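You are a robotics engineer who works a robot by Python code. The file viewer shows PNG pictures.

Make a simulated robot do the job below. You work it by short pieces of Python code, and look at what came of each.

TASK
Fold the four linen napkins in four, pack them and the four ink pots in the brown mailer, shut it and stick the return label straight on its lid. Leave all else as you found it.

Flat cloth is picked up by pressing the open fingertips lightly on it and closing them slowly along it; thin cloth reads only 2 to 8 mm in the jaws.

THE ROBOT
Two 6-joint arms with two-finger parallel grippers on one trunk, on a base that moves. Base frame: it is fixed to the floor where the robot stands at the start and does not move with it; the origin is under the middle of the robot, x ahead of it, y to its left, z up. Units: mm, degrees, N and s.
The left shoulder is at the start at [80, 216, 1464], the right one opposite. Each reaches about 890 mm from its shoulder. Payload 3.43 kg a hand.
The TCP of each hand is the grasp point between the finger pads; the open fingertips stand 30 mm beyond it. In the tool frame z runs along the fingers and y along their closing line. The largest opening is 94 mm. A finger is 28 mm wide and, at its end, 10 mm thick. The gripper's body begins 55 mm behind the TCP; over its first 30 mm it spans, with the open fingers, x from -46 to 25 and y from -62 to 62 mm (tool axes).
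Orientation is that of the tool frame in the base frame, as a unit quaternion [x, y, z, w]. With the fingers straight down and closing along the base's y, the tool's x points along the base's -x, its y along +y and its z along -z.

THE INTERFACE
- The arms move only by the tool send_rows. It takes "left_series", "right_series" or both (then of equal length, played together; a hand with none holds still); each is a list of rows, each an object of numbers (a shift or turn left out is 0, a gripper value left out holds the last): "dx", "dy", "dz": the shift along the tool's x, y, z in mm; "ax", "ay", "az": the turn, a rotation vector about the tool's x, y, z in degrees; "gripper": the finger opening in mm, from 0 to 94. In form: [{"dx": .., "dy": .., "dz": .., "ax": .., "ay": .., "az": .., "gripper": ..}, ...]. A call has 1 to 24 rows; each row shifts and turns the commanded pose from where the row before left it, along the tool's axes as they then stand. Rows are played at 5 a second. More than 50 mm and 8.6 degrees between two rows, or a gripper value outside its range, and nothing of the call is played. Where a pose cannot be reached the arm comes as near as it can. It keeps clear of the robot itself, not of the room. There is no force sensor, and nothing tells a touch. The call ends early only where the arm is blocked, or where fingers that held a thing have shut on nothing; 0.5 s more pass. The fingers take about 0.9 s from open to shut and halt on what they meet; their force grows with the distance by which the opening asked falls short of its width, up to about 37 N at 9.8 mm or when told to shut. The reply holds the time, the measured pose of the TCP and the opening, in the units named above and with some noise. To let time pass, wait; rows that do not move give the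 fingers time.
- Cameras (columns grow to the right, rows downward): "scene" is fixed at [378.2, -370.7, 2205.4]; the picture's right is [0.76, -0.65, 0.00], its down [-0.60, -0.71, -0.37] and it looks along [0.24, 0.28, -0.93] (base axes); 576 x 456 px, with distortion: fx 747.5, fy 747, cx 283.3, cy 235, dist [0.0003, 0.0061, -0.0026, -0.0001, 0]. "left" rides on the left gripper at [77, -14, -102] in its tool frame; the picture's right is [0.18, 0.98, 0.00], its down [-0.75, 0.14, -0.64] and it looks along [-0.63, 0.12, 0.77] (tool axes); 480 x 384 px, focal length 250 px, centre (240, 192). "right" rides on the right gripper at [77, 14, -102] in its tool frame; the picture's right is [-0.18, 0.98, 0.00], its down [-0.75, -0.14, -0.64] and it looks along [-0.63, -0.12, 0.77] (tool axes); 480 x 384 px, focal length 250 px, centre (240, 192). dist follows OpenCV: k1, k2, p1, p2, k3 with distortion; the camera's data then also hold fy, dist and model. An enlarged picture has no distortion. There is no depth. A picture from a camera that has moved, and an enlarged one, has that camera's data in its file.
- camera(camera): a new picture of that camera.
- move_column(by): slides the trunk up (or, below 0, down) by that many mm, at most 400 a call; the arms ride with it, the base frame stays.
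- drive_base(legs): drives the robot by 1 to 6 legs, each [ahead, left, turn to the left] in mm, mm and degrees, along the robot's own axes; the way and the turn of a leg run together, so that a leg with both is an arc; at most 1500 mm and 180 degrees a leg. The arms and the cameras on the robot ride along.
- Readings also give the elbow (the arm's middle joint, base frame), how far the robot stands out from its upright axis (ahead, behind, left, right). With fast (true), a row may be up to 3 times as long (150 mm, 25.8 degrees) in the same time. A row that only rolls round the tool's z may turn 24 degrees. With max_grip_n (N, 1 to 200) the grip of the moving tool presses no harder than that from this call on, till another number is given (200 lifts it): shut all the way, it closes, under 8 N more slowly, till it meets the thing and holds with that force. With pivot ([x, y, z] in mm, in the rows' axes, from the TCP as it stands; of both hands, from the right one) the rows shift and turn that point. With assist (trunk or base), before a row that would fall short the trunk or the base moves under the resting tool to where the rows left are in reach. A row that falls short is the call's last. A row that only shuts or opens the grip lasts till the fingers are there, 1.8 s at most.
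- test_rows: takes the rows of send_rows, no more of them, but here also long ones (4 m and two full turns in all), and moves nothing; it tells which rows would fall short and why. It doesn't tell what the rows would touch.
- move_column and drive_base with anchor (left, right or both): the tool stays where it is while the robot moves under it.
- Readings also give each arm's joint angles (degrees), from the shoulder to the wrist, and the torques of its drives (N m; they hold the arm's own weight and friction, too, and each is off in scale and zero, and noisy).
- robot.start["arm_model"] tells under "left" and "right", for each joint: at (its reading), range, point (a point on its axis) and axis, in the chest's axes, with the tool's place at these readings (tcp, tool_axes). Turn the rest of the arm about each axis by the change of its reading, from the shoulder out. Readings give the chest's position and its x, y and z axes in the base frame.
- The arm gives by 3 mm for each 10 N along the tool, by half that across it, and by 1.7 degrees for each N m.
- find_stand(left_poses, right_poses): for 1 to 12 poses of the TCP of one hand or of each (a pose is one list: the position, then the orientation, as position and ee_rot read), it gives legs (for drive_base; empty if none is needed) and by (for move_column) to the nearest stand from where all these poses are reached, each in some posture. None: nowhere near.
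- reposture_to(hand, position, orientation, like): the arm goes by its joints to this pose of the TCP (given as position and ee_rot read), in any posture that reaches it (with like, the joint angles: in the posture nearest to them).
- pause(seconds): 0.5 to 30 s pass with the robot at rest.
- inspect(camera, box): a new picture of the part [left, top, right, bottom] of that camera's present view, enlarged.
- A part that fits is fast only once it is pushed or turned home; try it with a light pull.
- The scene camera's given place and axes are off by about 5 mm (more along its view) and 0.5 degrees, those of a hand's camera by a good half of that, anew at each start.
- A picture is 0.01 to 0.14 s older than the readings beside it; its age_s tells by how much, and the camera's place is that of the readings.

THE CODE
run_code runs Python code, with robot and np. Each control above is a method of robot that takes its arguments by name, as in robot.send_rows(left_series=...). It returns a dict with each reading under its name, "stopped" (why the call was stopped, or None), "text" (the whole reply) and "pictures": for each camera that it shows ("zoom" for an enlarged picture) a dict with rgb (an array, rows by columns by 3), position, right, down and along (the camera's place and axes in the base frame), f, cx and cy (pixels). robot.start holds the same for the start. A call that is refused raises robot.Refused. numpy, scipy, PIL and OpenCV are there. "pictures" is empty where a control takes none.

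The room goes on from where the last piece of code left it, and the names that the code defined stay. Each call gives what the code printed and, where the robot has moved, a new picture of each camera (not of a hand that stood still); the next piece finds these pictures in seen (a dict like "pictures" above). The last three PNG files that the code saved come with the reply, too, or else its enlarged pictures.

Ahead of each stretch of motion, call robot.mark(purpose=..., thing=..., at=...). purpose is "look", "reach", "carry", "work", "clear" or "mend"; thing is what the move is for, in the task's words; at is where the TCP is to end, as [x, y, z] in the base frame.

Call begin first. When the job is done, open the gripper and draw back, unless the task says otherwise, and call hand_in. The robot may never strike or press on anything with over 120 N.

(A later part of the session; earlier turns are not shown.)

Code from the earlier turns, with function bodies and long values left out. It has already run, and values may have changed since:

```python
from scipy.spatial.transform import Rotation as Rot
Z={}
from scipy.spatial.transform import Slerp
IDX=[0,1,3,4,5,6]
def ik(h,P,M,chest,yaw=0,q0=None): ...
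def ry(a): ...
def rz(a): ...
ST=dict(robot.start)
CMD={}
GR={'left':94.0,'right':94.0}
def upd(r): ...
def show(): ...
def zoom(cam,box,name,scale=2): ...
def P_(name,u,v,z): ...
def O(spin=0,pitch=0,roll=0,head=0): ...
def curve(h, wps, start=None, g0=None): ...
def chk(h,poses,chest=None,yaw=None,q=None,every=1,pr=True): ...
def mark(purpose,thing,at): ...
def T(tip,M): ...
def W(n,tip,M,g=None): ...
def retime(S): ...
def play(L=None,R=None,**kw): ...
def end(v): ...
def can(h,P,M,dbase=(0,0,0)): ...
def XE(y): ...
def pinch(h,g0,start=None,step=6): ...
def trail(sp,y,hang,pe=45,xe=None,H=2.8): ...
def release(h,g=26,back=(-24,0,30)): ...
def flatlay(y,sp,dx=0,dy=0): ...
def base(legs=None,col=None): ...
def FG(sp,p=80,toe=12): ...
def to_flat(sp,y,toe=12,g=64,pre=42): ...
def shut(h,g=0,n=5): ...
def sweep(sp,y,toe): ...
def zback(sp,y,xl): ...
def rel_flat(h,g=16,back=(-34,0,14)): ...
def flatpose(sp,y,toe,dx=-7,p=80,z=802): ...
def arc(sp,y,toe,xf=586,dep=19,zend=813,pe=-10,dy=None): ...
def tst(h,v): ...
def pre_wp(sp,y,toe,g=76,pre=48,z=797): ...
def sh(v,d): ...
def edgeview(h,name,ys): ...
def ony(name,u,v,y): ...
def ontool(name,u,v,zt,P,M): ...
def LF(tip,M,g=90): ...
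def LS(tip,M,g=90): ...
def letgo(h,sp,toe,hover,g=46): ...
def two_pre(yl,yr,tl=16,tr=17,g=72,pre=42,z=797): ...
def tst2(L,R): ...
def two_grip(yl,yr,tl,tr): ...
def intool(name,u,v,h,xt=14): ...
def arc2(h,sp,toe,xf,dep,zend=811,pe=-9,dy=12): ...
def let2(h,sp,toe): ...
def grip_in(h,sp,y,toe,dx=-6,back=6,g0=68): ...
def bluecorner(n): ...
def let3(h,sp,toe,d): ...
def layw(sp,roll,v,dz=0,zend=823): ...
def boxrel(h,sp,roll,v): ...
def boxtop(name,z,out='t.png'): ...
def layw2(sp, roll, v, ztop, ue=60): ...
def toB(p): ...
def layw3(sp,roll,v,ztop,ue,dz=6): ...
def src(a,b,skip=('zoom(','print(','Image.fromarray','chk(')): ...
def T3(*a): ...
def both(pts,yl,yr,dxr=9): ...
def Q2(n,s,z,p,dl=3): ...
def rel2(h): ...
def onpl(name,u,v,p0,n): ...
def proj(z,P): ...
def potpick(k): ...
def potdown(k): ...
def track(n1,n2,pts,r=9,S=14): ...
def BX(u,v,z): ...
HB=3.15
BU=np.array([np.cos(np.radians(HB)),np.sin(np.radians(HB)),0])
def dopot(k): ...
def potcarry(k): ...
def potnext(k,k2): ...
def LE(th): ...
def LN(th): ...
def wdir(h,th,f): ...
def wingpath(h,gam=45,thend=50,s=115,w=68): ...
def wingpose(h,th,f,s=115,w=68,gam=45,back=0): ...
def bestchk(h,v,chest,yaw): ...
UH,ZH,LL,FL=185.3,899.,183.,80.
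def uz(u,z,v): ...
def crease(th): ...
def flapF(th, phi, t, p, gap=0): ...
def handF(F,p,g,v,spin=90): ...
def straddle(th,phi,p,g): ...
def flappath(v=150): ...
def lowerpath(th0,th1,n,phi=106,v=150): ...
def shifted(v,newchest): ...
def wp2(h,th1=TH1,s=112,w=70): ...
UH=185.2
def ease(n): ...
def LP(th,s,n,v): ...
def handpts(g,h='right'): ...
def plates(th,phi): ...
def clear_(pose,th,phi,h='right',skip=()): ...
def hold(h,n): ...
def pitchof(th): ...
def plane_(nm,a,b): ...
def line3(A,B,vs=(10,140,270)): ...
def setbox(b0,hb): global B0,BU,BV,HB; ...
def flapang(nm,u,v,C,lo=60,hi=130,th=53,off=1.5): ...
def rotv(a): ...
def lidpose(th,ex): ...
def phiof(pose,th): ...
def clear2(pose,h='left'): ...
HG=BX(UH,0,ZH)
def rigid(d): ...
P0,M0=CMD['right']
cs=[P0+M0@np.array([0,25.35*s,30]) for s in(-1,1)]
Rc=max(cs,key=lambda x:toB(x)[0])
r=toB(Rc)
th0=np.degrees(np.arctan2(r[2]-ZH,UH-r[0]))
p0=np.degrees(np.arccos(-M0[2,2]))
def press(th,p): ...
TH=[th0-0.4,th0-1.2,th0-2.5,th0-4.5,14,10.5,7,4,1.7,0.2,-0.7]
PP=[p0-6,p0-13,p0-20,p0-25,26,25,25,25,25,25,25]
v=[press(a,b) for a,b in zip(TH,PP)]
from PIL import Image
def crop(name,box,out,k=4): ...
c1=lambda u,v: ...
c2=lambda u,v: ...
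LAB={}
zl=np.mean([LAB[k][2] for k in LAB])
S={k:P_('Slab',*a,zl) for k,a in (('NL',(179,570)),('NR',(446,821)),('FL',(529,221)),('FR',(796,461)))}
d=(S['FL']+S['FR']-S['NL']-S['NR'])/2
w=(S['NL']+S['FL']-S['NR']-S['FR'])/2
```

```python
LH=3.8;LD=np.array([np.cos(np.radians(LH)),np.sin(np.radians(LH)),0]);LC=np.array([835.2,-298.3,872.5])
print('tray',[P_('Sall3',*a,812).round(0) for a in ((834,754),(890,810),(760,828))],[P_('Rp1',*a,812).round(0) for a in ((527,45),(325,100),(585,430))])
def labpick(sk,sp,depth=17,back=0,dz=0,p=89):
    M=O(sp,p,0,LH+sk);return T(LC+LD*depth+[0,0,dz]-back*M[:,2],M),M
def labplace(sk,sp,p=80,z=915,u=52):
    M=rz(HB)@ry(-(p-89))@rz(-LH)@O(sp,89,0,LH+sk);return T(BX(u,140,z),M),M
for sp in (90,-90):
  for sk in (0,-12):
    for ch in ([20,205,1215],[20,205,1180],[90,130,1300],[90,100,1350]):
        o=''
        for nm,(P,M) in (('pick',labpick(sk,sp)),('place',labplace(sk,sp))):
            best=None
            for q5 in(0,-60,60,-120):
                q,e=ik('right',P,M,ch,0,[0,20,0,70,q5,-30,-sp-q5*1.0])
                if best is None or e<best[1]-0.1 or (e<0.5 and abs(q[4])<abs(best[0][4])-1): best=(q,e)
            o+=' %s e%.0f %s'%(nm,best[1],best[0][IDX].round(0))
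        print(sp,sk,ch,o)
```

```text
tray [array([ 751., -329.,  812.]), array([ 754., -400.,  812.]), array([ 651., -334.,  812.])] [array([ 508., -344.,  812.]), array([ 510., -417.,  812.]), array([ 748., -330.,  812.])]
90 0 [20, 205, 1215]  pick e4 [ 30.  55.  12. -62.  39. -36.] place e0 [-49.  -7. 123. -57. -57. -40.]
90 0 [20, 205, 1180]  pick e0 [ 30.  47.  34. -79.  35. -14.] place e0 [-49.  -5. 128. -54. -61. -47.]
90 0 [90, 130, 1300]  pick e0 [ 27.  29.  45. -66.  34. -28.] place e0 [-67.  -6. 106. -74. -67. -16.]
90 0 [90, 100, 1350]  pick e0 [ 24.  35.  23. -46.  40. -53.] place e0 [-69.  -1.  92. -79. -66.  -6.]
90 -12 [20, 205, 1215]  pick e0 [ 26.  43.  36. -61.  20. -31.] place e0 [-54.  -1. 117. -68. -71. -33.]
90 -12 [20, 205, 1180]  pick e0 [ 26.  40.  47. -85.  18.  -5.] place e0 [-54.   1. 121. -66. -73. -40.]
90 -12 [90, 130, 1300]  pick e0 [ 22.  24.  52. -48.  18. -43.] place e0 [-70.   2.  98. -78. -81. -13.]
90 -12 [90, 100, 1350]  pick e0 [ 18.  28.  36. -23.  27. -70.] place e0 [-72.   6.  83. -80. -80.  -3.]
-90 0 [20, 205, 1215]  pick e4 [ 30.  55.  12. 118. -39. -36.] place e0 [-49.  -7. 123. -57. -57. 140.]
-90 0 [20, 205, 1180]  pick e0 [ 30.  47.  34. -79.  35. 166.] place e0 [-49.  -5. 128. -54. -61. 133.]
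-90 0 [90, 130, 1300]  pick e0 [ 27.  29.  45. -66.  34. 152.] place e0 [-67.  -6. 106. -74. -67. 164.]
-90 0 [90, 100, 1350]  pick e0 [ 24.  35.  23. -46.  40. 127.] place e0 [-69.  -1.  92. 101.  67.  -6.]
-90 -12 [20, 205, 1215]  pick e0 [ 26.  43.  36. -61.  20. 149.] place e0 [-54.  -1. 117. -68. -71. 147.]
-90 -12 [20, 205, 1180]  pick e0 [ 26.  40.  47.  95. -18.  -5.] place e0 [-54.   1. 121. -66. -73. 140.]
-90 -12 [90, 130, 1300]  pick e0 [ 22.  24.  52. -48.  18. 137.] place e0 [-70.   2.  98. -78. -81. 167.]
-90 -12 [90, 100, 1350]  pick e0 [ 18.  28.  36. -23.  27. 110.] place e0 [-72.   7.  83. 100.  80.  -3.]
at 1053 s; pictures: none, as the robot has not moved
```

```python
SK=-10;SP=-90;PL=88.5
def labpick(depth=17,back=0,dz=0):
    M=O(SP,PL,0,LH+SK);return T(LC+LD*depth+[0,0,dz]-back*M[:,2],M),M
def labplace(beta=12,z=921,u=52,v=140):
    M=rz(HB)@ry(beta)@rz(-LH)@O(SP,PL,0,LH+SK);return T(BX(u,v,z),M),M
print(labplace()[1][:,2])
CH=[20,205,1190]
# right: off the lid, to the mid pose (trunk high)
P0,M0=CMD['right']
Mmid=O(-45,58,0,-8);mid=np.array([700,-215,935.])
r1=curve('right',[(3,P0+[-4,0,42],M0,50),W(5,BX(35,300,965),O(45,32,0,0),40),W(8,mid,Mmid,26)])
Q,E=chk('right',r1);q1=Q[-1];print(Q[:,IDX].round(0)[::2])
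for cz in (1400,1300,1190):
    q1,e=ik('right',r1[-1][0],r1[-1][1],[20,205,cz],0,q1);print(cz,round(e),q1[IDX].round(0))
r2=curve('right',[(7,*labpick(back=55,dz=6),26),(4,*labpick(),20)],start=end(r1),g0=26)
Q,E=chk('right',r2,CH,0,q1);print(Q[:,IDX].round(0))
pk=labpick()
r3=curve('right',[(4,pk[0]+[-35,3,22],pk[1],0),(6,np.array([680,-130,955.]),Slerp([0,1],Rot.from_matrix([pk[1],labplace()[1]]))(0.9).as_matrix(),0),(10,*labplace(z=950),0),(3,*labplace(),0)],start=end(r2),g0=0)
Q,E=chk('right',r3,CH,0,Q[-1]);print(Q[:,IDX].round(0))
for sp,p,r in ((-90,10,-35),(-30,5,-50),(0,0,-50),(-45,15,-45)):
    M=O(sp,p,r,HB);P=T(BX(135,140,901),M);q,e=ik('left',P,M,CH,0,[10,10,0,90,40,-90,sp])
    X=P+handpts(6,'left')@M.T;print(sp,p,r,round(e),q[IDX].round(0),'low z body',X[120:,2].min().round())
```

```text
[ 1.  -0.1 -0.2]
right ik err max 0.0 at 2 min [-38.1  -9.2  61.4 -14.5 -76.9 -54.7] max [ 23.5  16.4 110.2  33.4 -24.5   5.6] end [ 23.5  16.4  61.4  33.4 -24.5   5.6]
[[-38.  -1.  94. -15. -72. -54.]
 [-38.  -1.  98. -14. -77. -55.]
 [-33.  -4. 105. -14. -76. -41.]
 [-21.  -8. 110. -10. -73. -34.]
 [ -7.  -9. 110.  -3. -65. -26.]
 [  6.  -7. 104.   9. -55. -19.]
 [ 16.  -1.  93.  19. -45. -10.]
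 [ 22.   9.  75.  27. -32.   2.]]
1400 0 [ 24.  13.  84.  20. -42.  21.]
1300 0 [ 24.  16.  98.  16. -58.  28.]
1190 0 [ 24.  24. 108.  14. -76.  33.]
right ik err max 0.0 at 4 min [ 25.9  23.1  43.5  19.  -67.2 -10.2] max [ 29.8  41.5 103.5  99.1 -20.8  36.3] end [ 26.7  41.5  43.5  99.1 -20.8 -10.2]
[[ 26.  23. 103.  19. -67.  35.]
 [ 28.  23.  98.  25. -59.  36.]
 [ 29.  24.  92.  31. -51.  36.]
 [ 30.  24.  86.  38. -43.  35.]
 [ 30.  26.  79.  47. -36.  32.]
 [ 30.  27.  73.  58. -29.  27.]
 [ 29.  29.  66.  73. -24.  17.]
 [ 28.  32.  61.  78. -23.  12.]
 [ 28.  35.  56.  84. -22.   6.]
 [ 27.  38.  50.  91. -21.  -2.]
 [ 27.  41.  43.  99. -21. -10.]]
right ik err max 0.0 at 12 min [-53.   -1.9  47.6 -61.2 -76.7  -3.7] max [ 28.1  39.7 131.7  93.  -20.8 136.2] end [-53.    1.  122.9 -61.2 -74.  136.2]
[[ 27.  40.  48.  93. -21.  -4.]
 [ 27.  38.  52.  86. -21.   4.]
 [ 28.  35.  57.  79. -22.  11.]
 [ 28.  33.  62.  73. -23.  18.]
 [ 28.  30.  70.  59. -25.  32.]
 [ 27.  26.  80.  45. -29.  46.]
 [ 24.  22.  90.  33. -34.  58.]
 [ 21.  19.  99.  24. -39.  67.]
 [ 18.  15. 107.  16. -44.  75.]
 [ 14.  12. 113.  10. -48.  80.]
 [ 10.   9. 118.   4. -49.  85.]
 [  3.   5. 123.  -4. -51.  92.]
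 [ -5.   1. 128. -14. -53.  99.]
 [-14.  -1. 130. -25. -56. 108.]
 [-24.  -2. 132. -36. -60. 115.]
 [-34.  -2. 131. -45. -65. 122.]
 [-42.  -0. 130. -52. -70. 126.]
 [-48.   2. 128. -56. -73. 129.]
 [-52.   3. 127. -59. -76. 131.]
 [-53.   3. 126. -60. -77. 131.]
 [-53.   3. 126. -60. -76. 132.]
 [-53.   2. 124. -61. -75. 134.]
 [-53.   1. 123. -61. -74. 136.]]
-90 10 -35 0 [  -7.   30.  104.   36. -113.  -62.] low z body 933.0
-30 5 -50 0 [  -2.   29.   98.   52. -107.   -2.] low z body 906.0
0 0 -50 0 [  -1.   31.   95.   54. -109.   31.] low z body 908.0
-45 15 -45 0 [  -4.   26.  105.   45. -104.  -22.] low z body 913.0
at 1053 s; pictures: none, as the robot has not moved
```

```python
for sp,p,r,tip in ((-70,35,-35,(110,-40,960)),(-70,25,-45,(120,-40,950)),(-80,30,-45,(130,-30,960)),(-70,30,-50,(130,-30,955))):
    M=O(sp,p,r,HB);P=T(BX(*tip),M);q=ST['left_joint angles'];o=''
    for cz in(1500,1350,1190):
        q,e=ik('left',P,M,[20,205,cz],0,q);o+=' e%.0f %s'%(e,q[IDX].round(0))
    X=P+handpts(6,'left')@M.T;print(sp,p,r,o,'low',X[120:,2].min().round())
Mw=O(-80,30,-45,HB);wt=BX(130,-30,960)
Pl,Ml=CMD['left']
l1=curve('left',[(3,Pl+BU*6-Ml[:,2]*42,Ml,6),W(4,BX(195,80,948),O(-88,16,-29,HB),6),W(9,wt,Mw,6)])
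Q,E=chk('left',l1);print([clear_(a,0,90,'left')[1] for a in l1],[clear2(a) for a in l1])
print([clear_(a,0,90,'right')[1] for a in r1]);print(len(l1),len(r1),tst2(l1,r1))
```

```text
-70 35 -35  e0 [  18.    2.   90.   44.  -74. -101.] e0 [ 18.   6. 113.  42. -93. -83.] e0 [  18.   22.  126.   47. -114.  -62.] low 962.0
-70 25 -45  e0 [  20.   12.   75.   50.  -84. -102.] e0 [  20.   14.  100.   51. -101.  -81.] e3 [  20.   26.  114.   58. -115.  -59.] low 945.0
-80 30 -45  e0 [  19.   11.   77.   52.  -80. -114.] e0 [ 19.  13. 102.  51. -97. -93.] e0 [  19.   26.  115.   57. -112.  -71.] low 949.0
-70 30 -50  e0 [  21.   14.   70.   57.  -82. -109.] e0 [ 21.  14.  97.  56. -97. -87.] e0 [  21.   26.  111.   62. -111.  -64.] low 933.0
left ik err max 0.0 at 11 min [ -10.2   11.1   34.2   24.4  -80.4 -114. ] max [ 19.2  37.3  77.1  52.  -56.7 -88. ] end [  19.2   11.1   77.1   52.   -80.4 -114. ]
[np.float64(0.2), np.float64(8.1), np.float64(11.4), np.float64(18.9), np.float64(27.3), np.float64(34.6), np.float64(38.3), np.float64(39.5), np.float64(40.6), np.float64(41.6), np.float64(42.6), np.float64(43.4), np.float64(44.5), np.float64(47.1), np.float64(51.6), np.float64(58.0)] [75, 77, 79, 80, 81, 82, 81, 81, 81, 81, 83, 84, 86, 89, 91, 94]
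[np.float64(12.6), np.float64(19.6), np.float64(26.3), np.float64(32.3), np.float64(37.9), np.float64(42.4), np.float64(46.4), np.float64(50.2), np.float64(60.0), np.float64(79.3), np.float64(104.3), np.float64(133.6), np.float64(135.3), np.float64(149.0), np.float64(170.3), np.float64(194.0)]
16 16 every row is in reach
at 1053 s; pictures: scene
```

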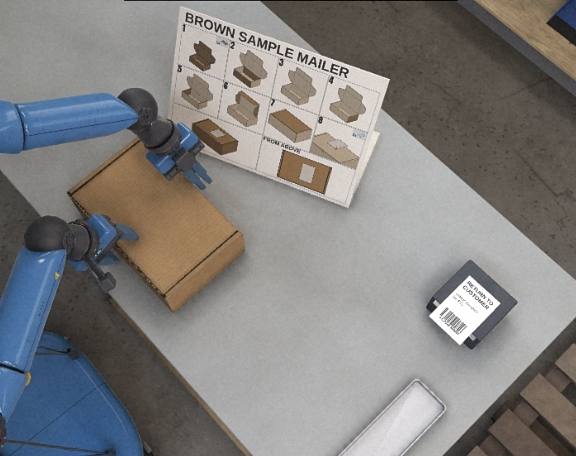

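```python
Mw=O(-75,33,-40,HB);wt=BX(125,-35,962)
l1=curve('left',[(1,Pl+BU*5-Ml[:,2]*4,Ml,6),(3,Pl+BU*6-Ml[:,2]*48,Ml,6),W(4,BX(190,72,950),O(-86,17,-29,HB),6),W(8,wt,Mw,6)])
r1=curve('right',[(4,P0+[-4,0,48],M0,50),W(4,BX(35,290,968),O(48,32,0,0),40),W(8,mid,Mmid,26)])
print(tst2(l1,r1))
mark('clear','mailer lid',r1[3][0])
play(l1[:4],r1[:4])
z=zoom('right',[0,0,480,384],'Rw14');z=zoom('scene',[60,120,260,320],'Sf8')
```

```text
every row is in reach
left [670.2 254.4 944.6] err [ 0.5 -1.7 -0.5] rot [-0.1 -0.2 -0.1] gap 6.5 q [ -8.9  32.3   0.   48.6  24.3 -65.6 -87.4] tq [-1.16, 19.2, -0.22, 5.83, 0.46, 0.24, 0.03]
right [462.1 210.  961.1] err [ 0.2 -0.4 -0.5] rot [ 0.1 -0.1  0.1] gap 50.5 q [-37.9  -1.2   0.   99.8 -14.2 -77.7 -54.9] tq [-0.18, 7.97, -0.7, 6.46, -0.28, 0.54, -0.09]
t 1054.7 base [21.1, 204.4, -0.1] chest [20.1, 205.2, 1499.4] stopped None
at 1055 s; pictures: scene, right, left, Rw14.png, Sf8.png
```

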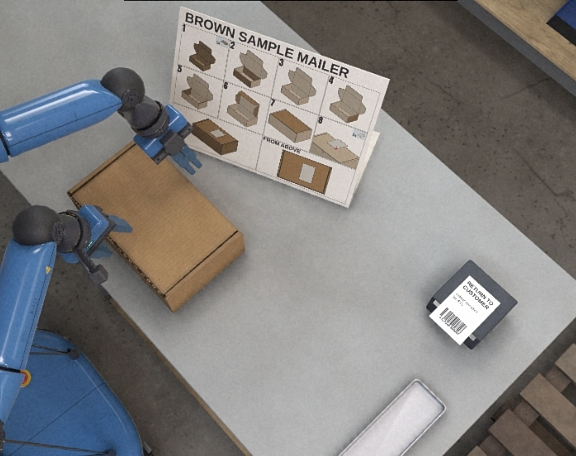

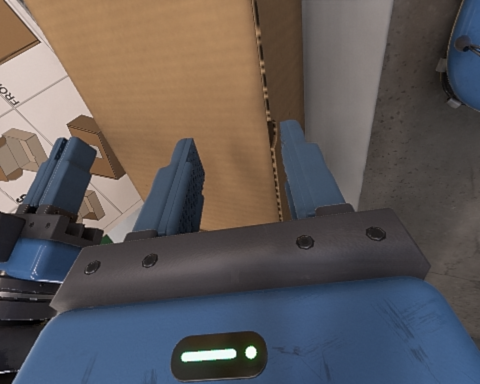

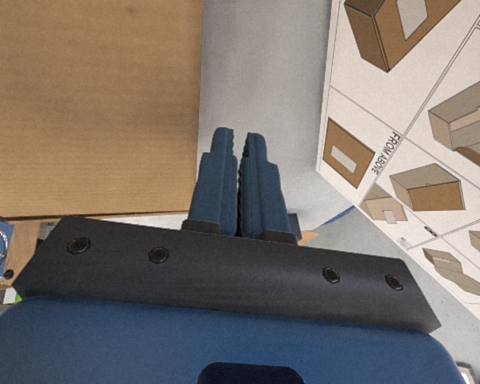

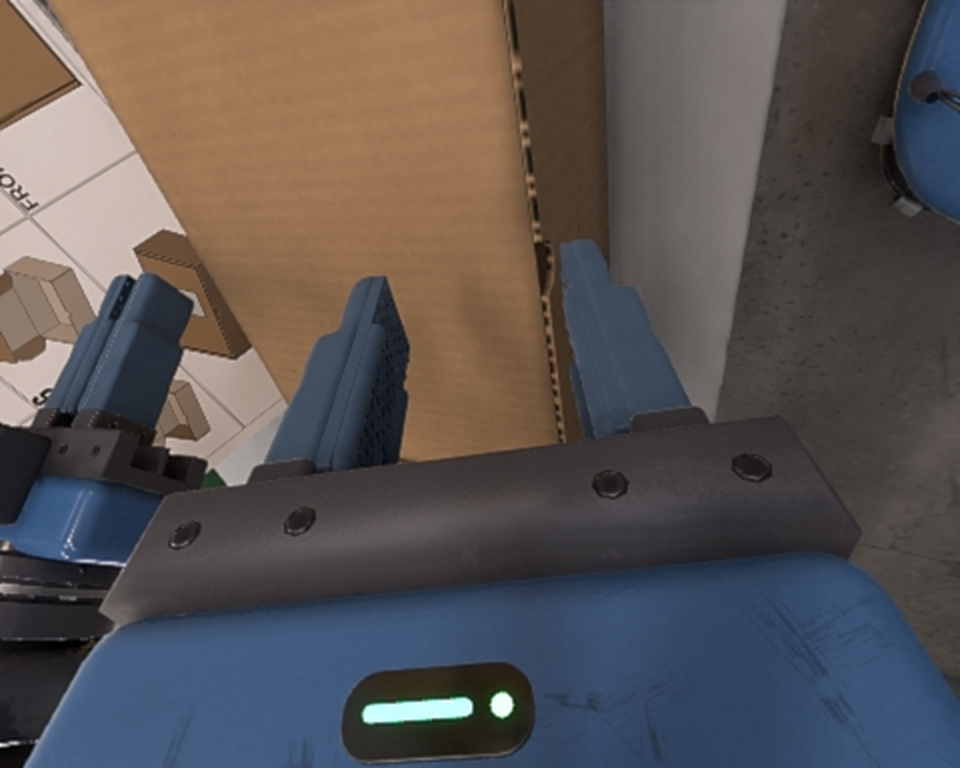

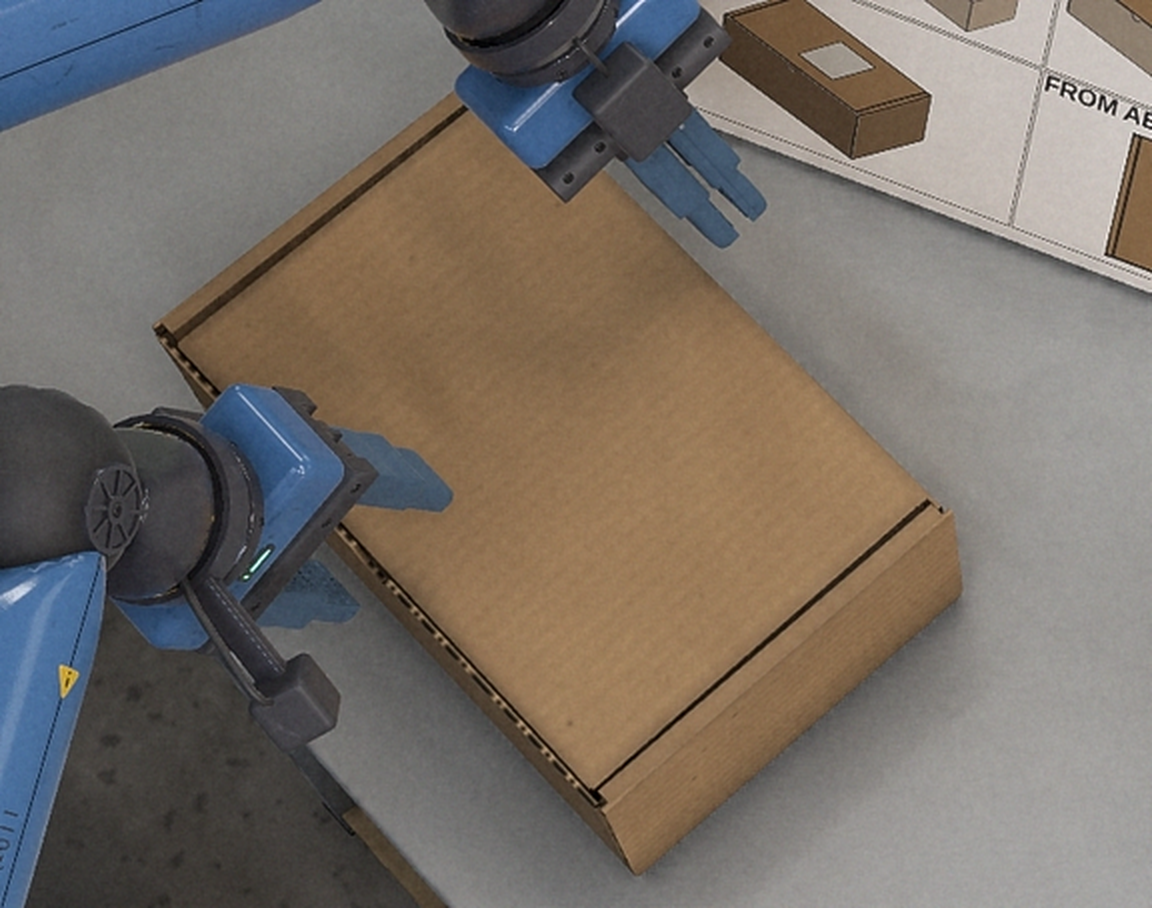

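```python
mark('reach','return label',labpick()[0])
play(l1[4:],r1[4:],quiet=True)
r=upd(robot.move_column(by=-305,anchor='both'));print(r['stopped'],r['text'][:200])
show()
z=zoom('scene',[60,120,260,320],'Sf9');z=zoom('right',[0,0,480,384],'Rl1');z=zoom('left',[0,0,480,384],'Ll1')
```

```text
None time: 1063.7
left_position: [573.7, 419.9, 981.5]
left_ee_rot: [0.606, 0.674, -0.087, 0.414]
left_finger_gap: 6.5
left_joint angles: [18.2, 24.3, 0.0, 119.3, 51.9, -112.1, -67.8]
left_joint torques: [
left [573.7 419.9 981.5] err [ 1.1 -1.5  0.2] rot [ 0.1 -0.1 -0.1] gap 6.5 q [  18.2   24.3    0.   119.3   51.9 -112.1  -67.8] tq [-0.73, 14.83, -0.47, 3.78, 0.57, 0.81, -0.07]
right [ 675.5 -211.9  951.1] err [ 0.7 -0.4  0.2] rot [ 0.  -0.1  0.1] gap 27.5 q [ 23.8  23.4   0.  108.1  13.7 -74.9  33. ] tq [0.0, 14.01, -0.71, 5.66, 0.3, 1.19, -0.1]
t 1063.7 base [21.1, 204.4, -0.1] chest [20.2, 205.1, 1195.2] stopped None
at 1064 s; pictures: scene, right, left, Sf9.png, Rl1.png, Ll1.png
```

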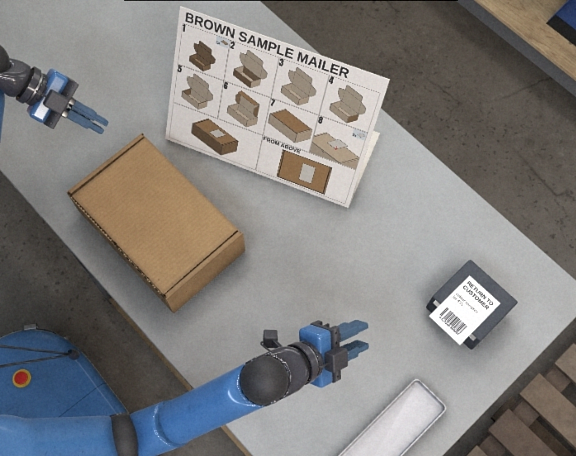

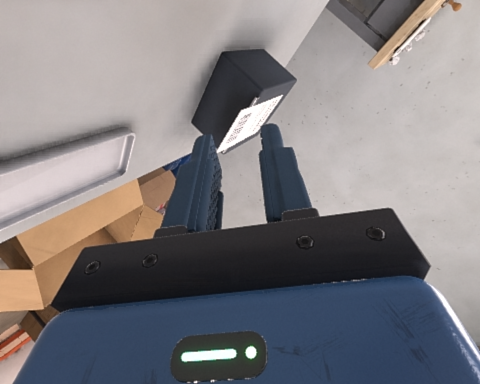

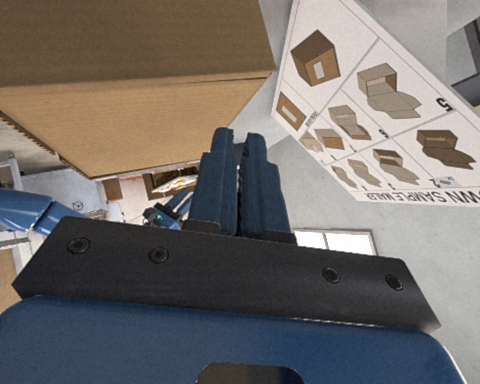

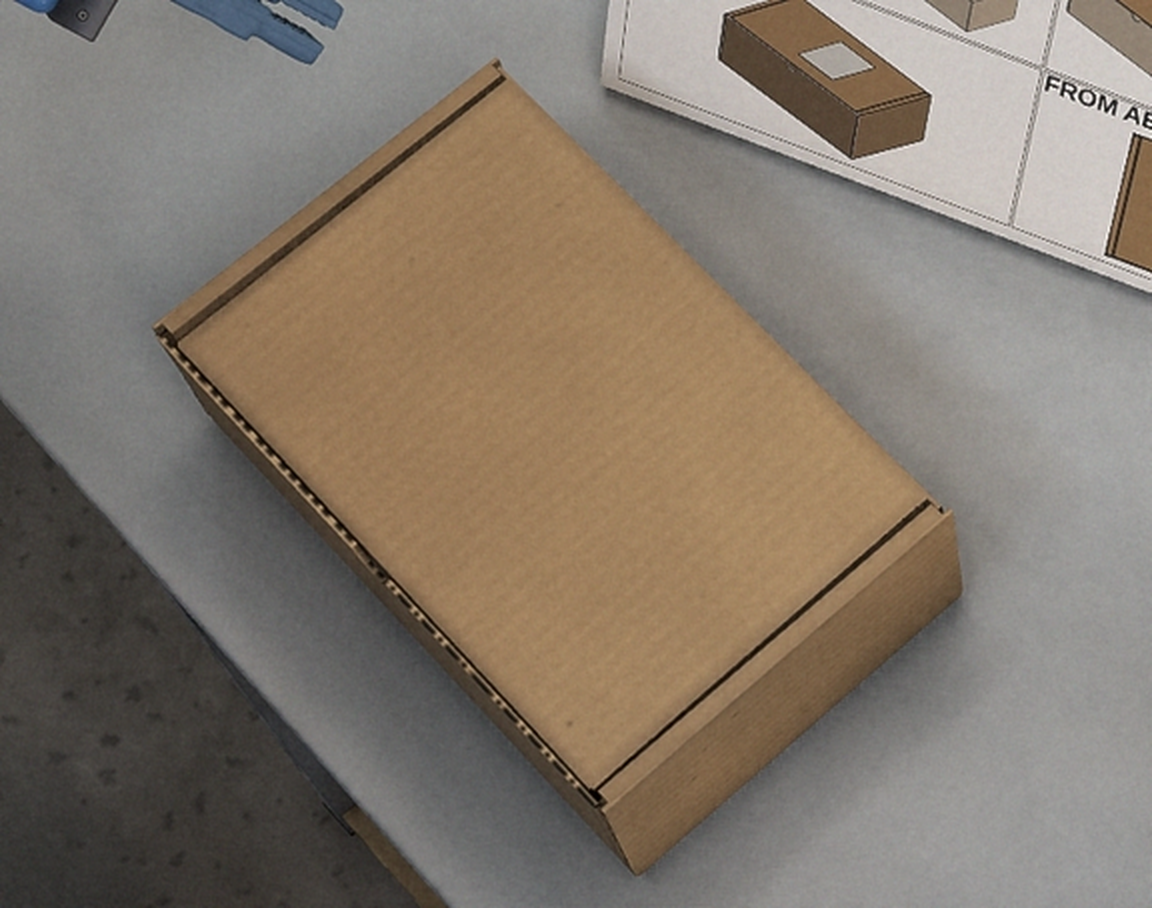

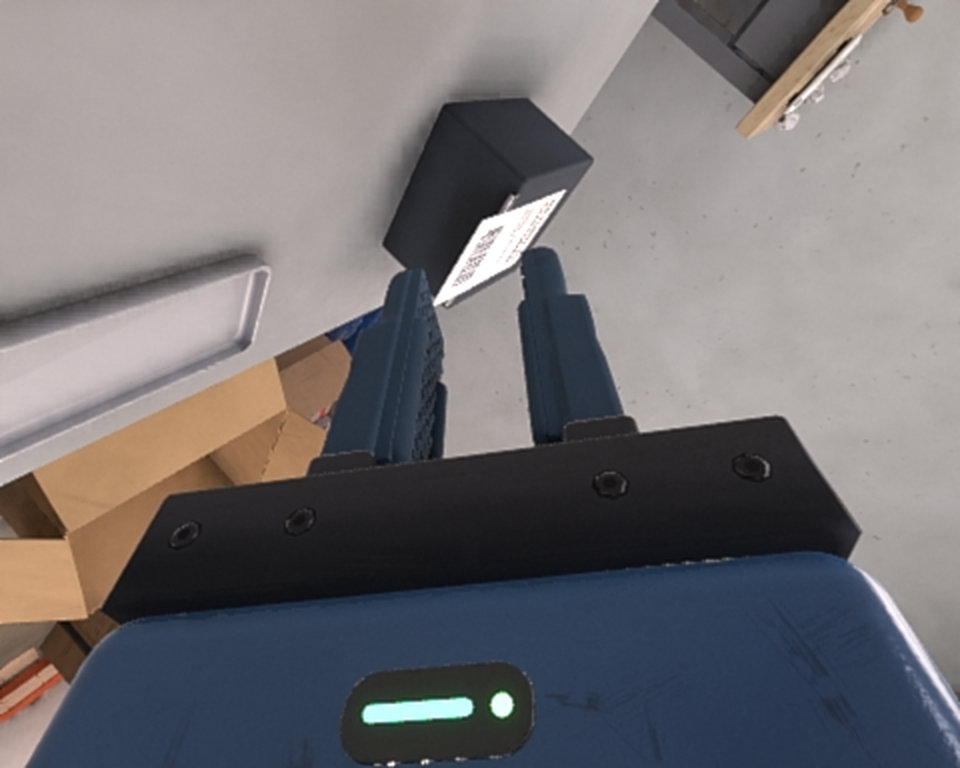

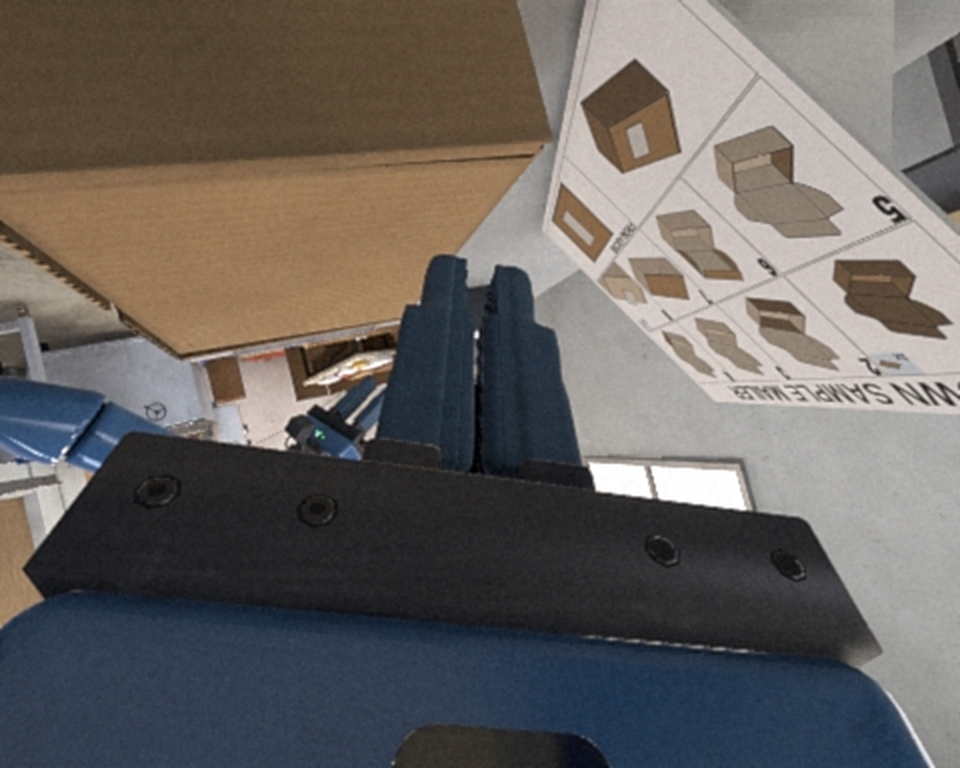

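```python
for k,a,b in (('NL',(179,570),(482,220)),('NR',(446,821),(436,304)),('FL',(529,221),(567,189))): print(k,T3(('Slab',*a),('Rl1',*b)))
print('tray',T3(('Sall3',834,755),('Rl1',268,262)),T3(('Sall3',889,811),('Rl1',250,343)))
r2=curve('right',[(8,*labpick(back=42,dz=2),24)])
Q,E=chk('right',r2);print(tst('right',r2))
for p,M,g in r2:
    X=p+handpts(g)@M.T;i=X[:,2].argmin();print(X[i].round(0),(p-205*M[:,2]).round(0))
```

```text
NL (array([ 831.5, -260.4,  874.4]), array([0., 0.]))
NR (array([ 838. , -334.3,  874.9]), array([2.3, 2.3]))
FL (array([ 945. , -252.7,  875.9]), array([0.4, 0.4]))
tray (array([ 751.6, -328.7,  810.6]), array([1.3, 1.3])) (array([ 754.8, -399.1,  812.1]), array([1.9, 1.9]))
right ik err max 0.0 at 5 min [ 24.9  23.1  60.   17.8 -67.9   9. ] max [ 28.3  32.  104.1  81.1 -22.3  38. ] end [ 28.2  32.   60.   81.1 -22.3   9. ]
every row is in reach
[ 698. -226.  906.] [ 509. -202. 1039.]
[ 623. -237.  895.] [ 516. -215. 1018.]
[ 639. -241.  880.] [ 523. -227.  996.]
[ 656. -245.  866.] [ 532. -237.  973.]
[ 673. -249.  852.] [ 542. -247.  950.]
[ 691. -252.  839.] [ 552. -255.  927.]
[ 709. -255.  827.] [ 564. -262.  904.]
[ 722. -308.  816.] [ 577. -267.  882.]
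at 1064 s; pictures: scene
```

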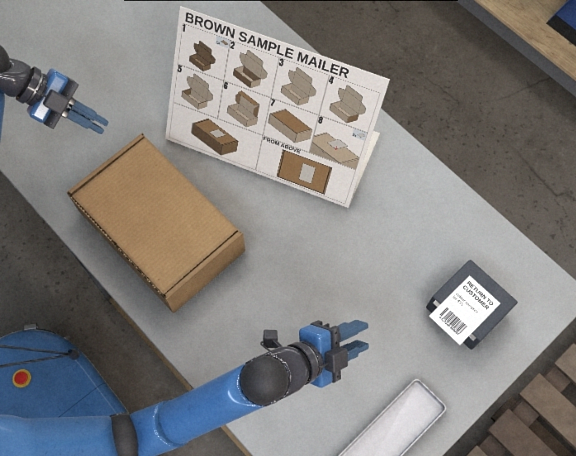

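```python
LC=np.array([834.6,-297.8,874.0])
r2=curve('right',[(8,*labpick(back=40,dz=1),24)])
play(None,r2)
z=zoom('right',[150,20,330,180],'Rl2');z=zoom('scene',[380,250,530,400],'Slab2')
```

```text
left [573.3 419.9 981.1] err [ 0.7 -1.5 -0.2] rot [ 0.1 -0.  -0. ] gap 6.5 q [  18.2   24.2    0.   119.2   51.8 -112.   -67.9] tq [-0.66, 15.51, -0.13, 3.77, 0.58, 0.74, 0.02]
right [ 781.9 -290.3  876.8] err [-0.1 -1.2 -0. ] rot [-0.1  0.1  0. ] gap 24.5 q [ 28.5  32.2   0.   59.6  81.7 -22.5   8.4] tq [-0.29, 17.41, -0.69, 7.45, 0.46, 0.21, -0.02]
t 1065.9 base [21.1, 204.4, -0.1] chest [19.7, 205.2, 1195.2] stopped None
at 1066 s; pictures: scene, right, Rl2.png, Slab2.png
```

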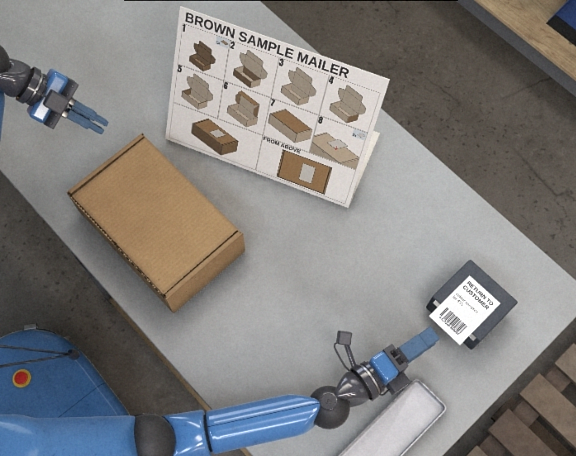

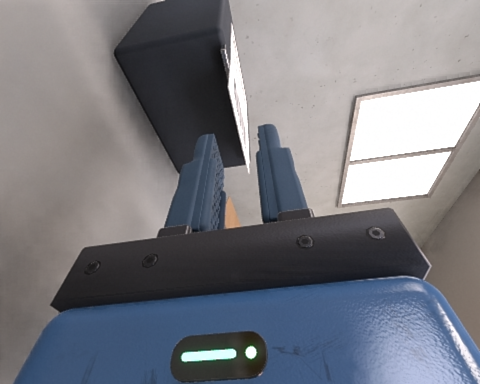

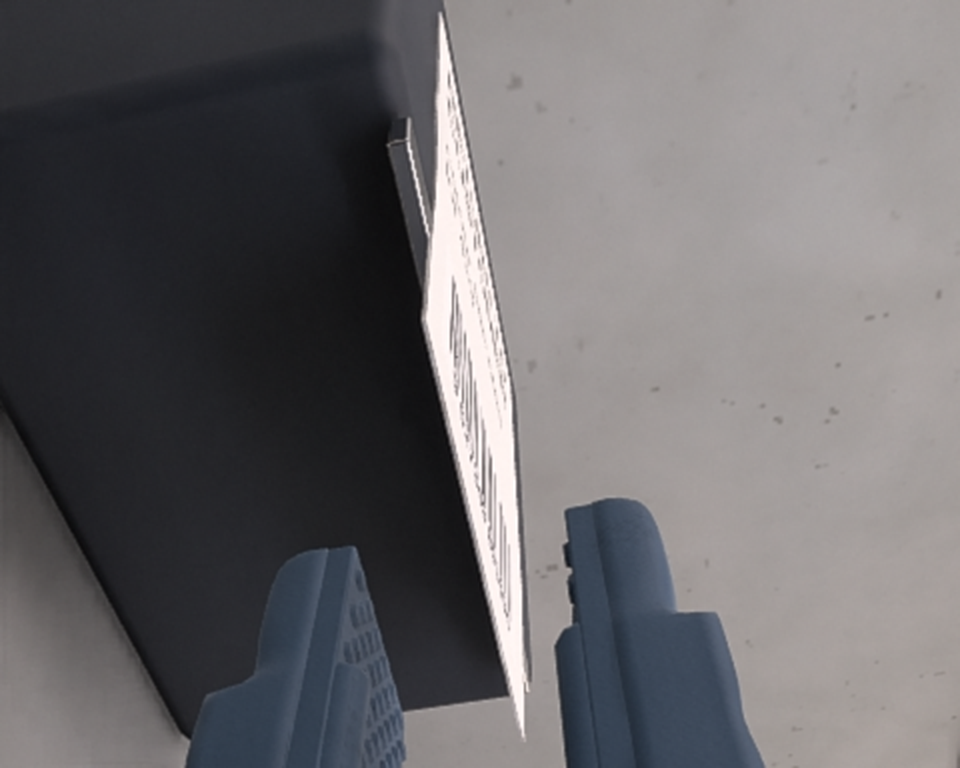

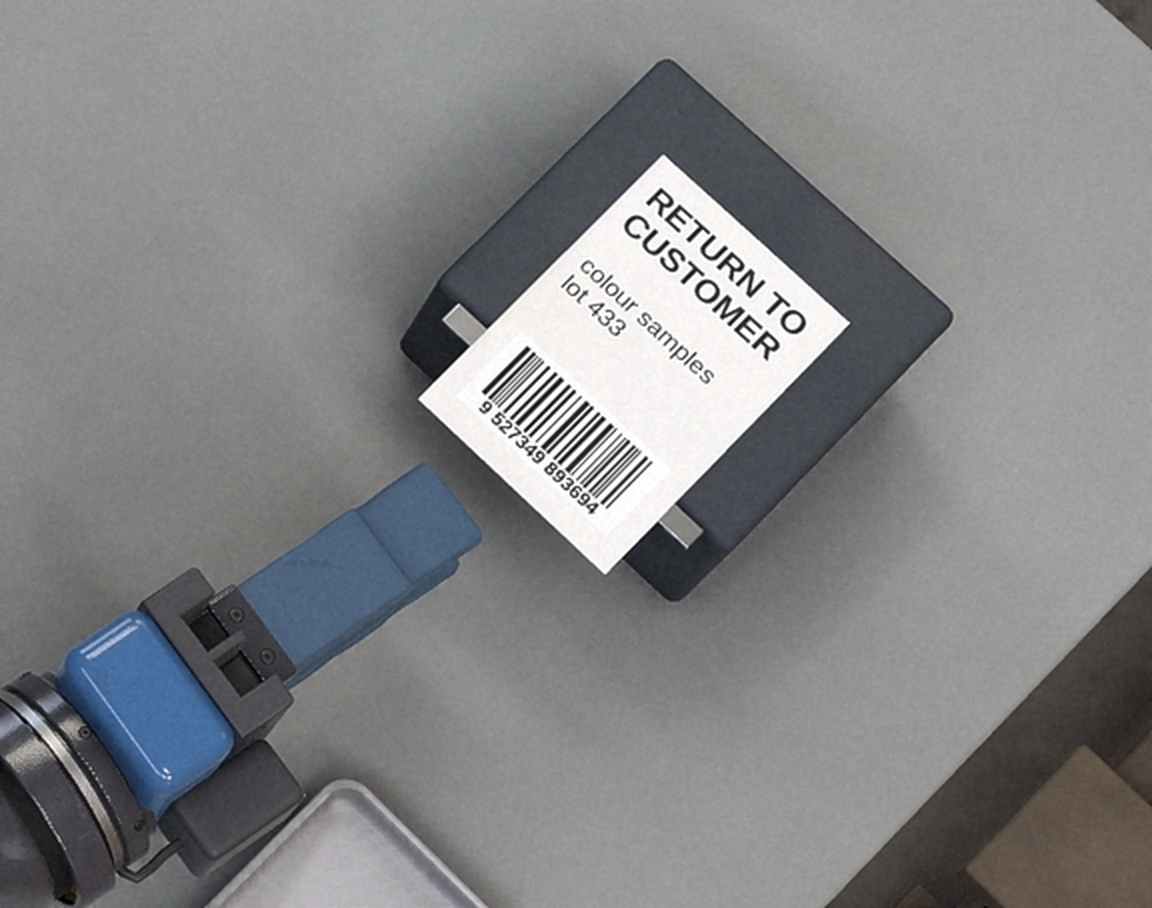

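```python
for k,a,b in (('NL',(179,570),(425,319)),('NR',(446,821),(524,741)),('FL',(529,221),(441,13))): print(k,T3(('Slab',*a),('Rl2',*b)))
print('bar',T3(('Slab',213,457),('Rl2',408,141)))
print(np.array([P_('Slab2',*a,874+12+6).round(1) for a in ((424,463),(483,536))]), CMD['right'][0]+30*CMD['right'][1][:,2])
```

```text
NL (array([ 830.9, -260.9,  875.8]), array([0.4, 0.4]))
NR (array([ 836.4, -335.9,  875.7]), array([0.3, 0.3]))
FL (array([ 944.2, -254. ,  876.9]), array([0.8, 0.8]))
bar (array([ 854. , -247.9,  875.8]), array([0.8, 0.8]))
[[ 813.  -277.1  892. ]
 [ 810.8 -304.6  892. ]] [ 811.8 -292.4  876. ]
at 1066 s; pictures: none, as the robot has not moved
```

```python
LC=np.array([833.8,-297.8,875.4])
pk=labpick(depth=17)
play(None,curve('right',[(5,*pk,16)]),quiet=True)
r=play(None,shut('right',0,1),max_grip_n=20)
z=zoom('right',[150,20,330,180],'Rl3');z=zoom('scene',[380,250,530,400],'Slab3')
```

```text
left [573.4 419.9 981. ] err [ 0.8 -1.5 -0.3] rot [ 0.1 -0.  -0. ] gap 6.5 q [  18.2   24.2    0.   119.2   51.8 -112.   -67.9] tq [-1.02, 15.2, -0.52, 4.0, 0.55, 0.72, 0.02]
right [ 821.2 -293.9  876.7] err [ 0.3 -0.5  0.2] rot [-0.2 -0.3 -0.1] gap 0.3 q [ 26.8  41.1   0.   43.7 100.2 -20.5 -11.4] tq [-1.11, 16.97, -0.64, 5.83, 0.19, -0.23, 0.06]
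t 1072.5 base [21.1, 204.4, -0.1] chest [19.8, 205.1, 1195.2] stopped None
at 1073 s; pictures: scene, right, Rl3.png, Slab3.png
```

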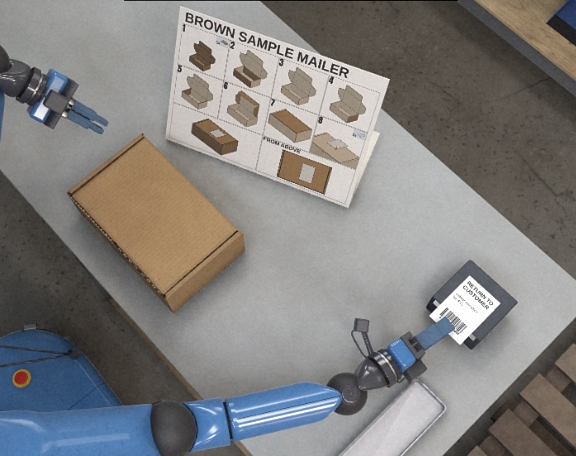

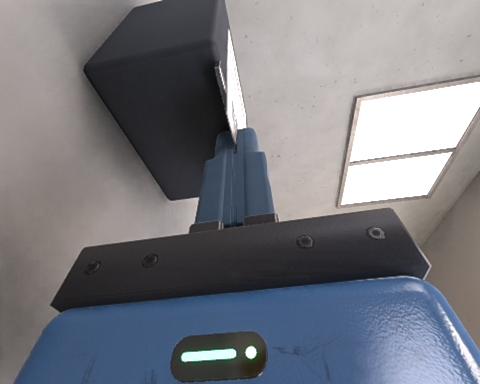

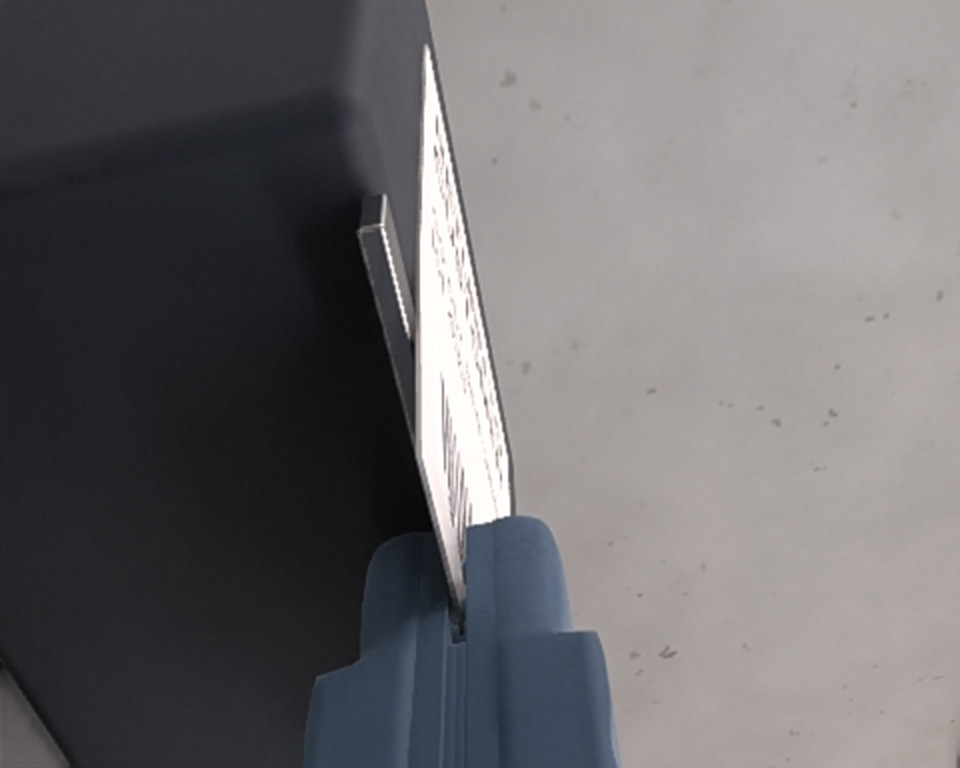

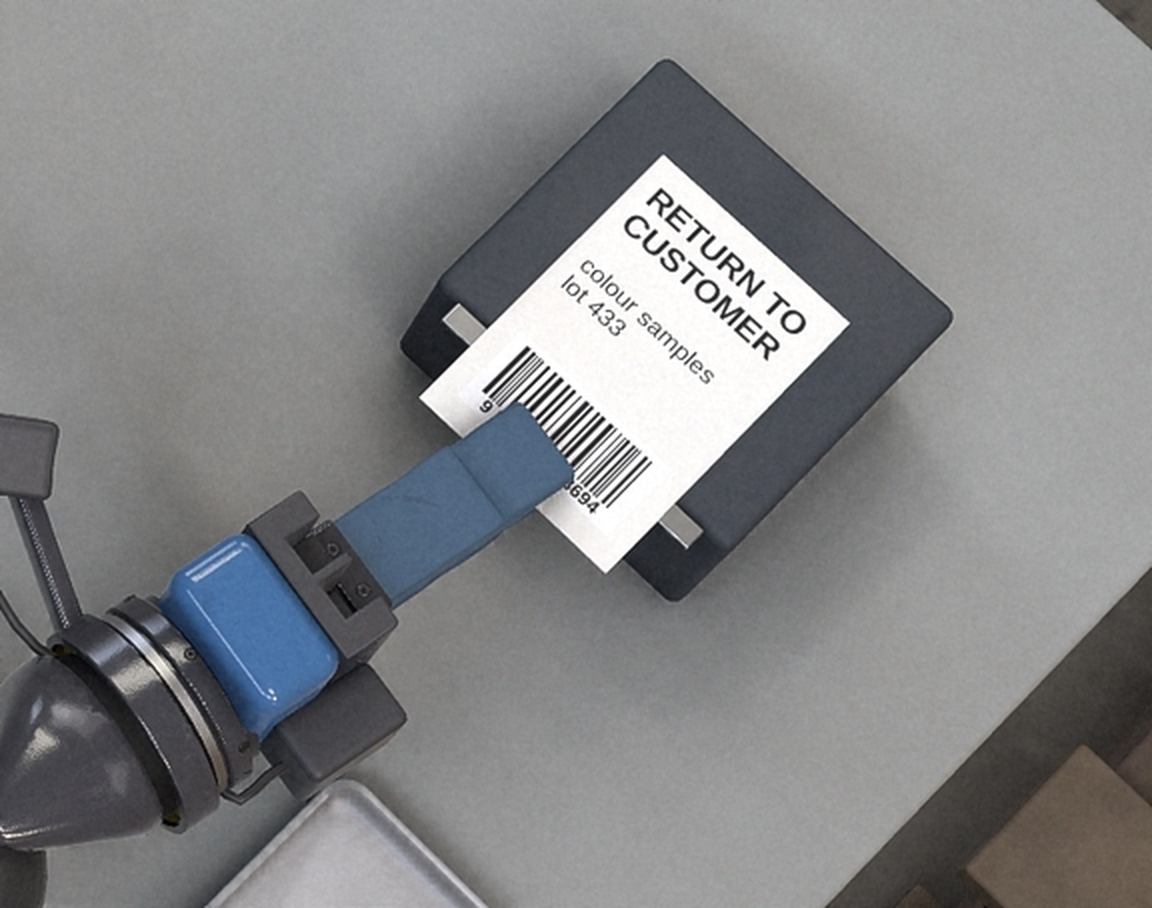

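```python
mark('carry','return label',labplace()[0])
P0,M0=CMD['right']
v=curve('right',[(4,P0-LD*10+[0,0,8],M0,0),(4,P0-LD*40+[0,0,36],M0,0)])
play(None,v)
z=zoom('right',[150,20,330,180],'Rl4');z=zoom('scene',[380,250,530,400],'Slab4')
```

```text
left [573.4 420.  981. ] err [ 0.8 -1.4 -0.3] rot [ 0.1 -0.1 -0.1] gap 6.5 q [  18.2   24.2    0.   119.2   51.8 -112.   -67.9] tq [-0.89, 15.65, -0.23, 4.1, 0.59, 0.65, 0.03]
right [ 780.8 -296.7  912.6] err [-0.2 -0.6  0.1] rot [-0.  -0.2  0. ] gap 0.3 q [ 29.   32.4   0.   65.9  67.5 -24.4  23.9] tq [0.1, 18.28, -0.73, 7.03, 0.6, 0.54, -0.1]
t 1074.6 base [21.1, 204.4, -0.1] chest [19.9, 205.1, 1195.2] stopped None
at 1075 s; pictures: scene, right, Rl4.png, Slab4.png
```

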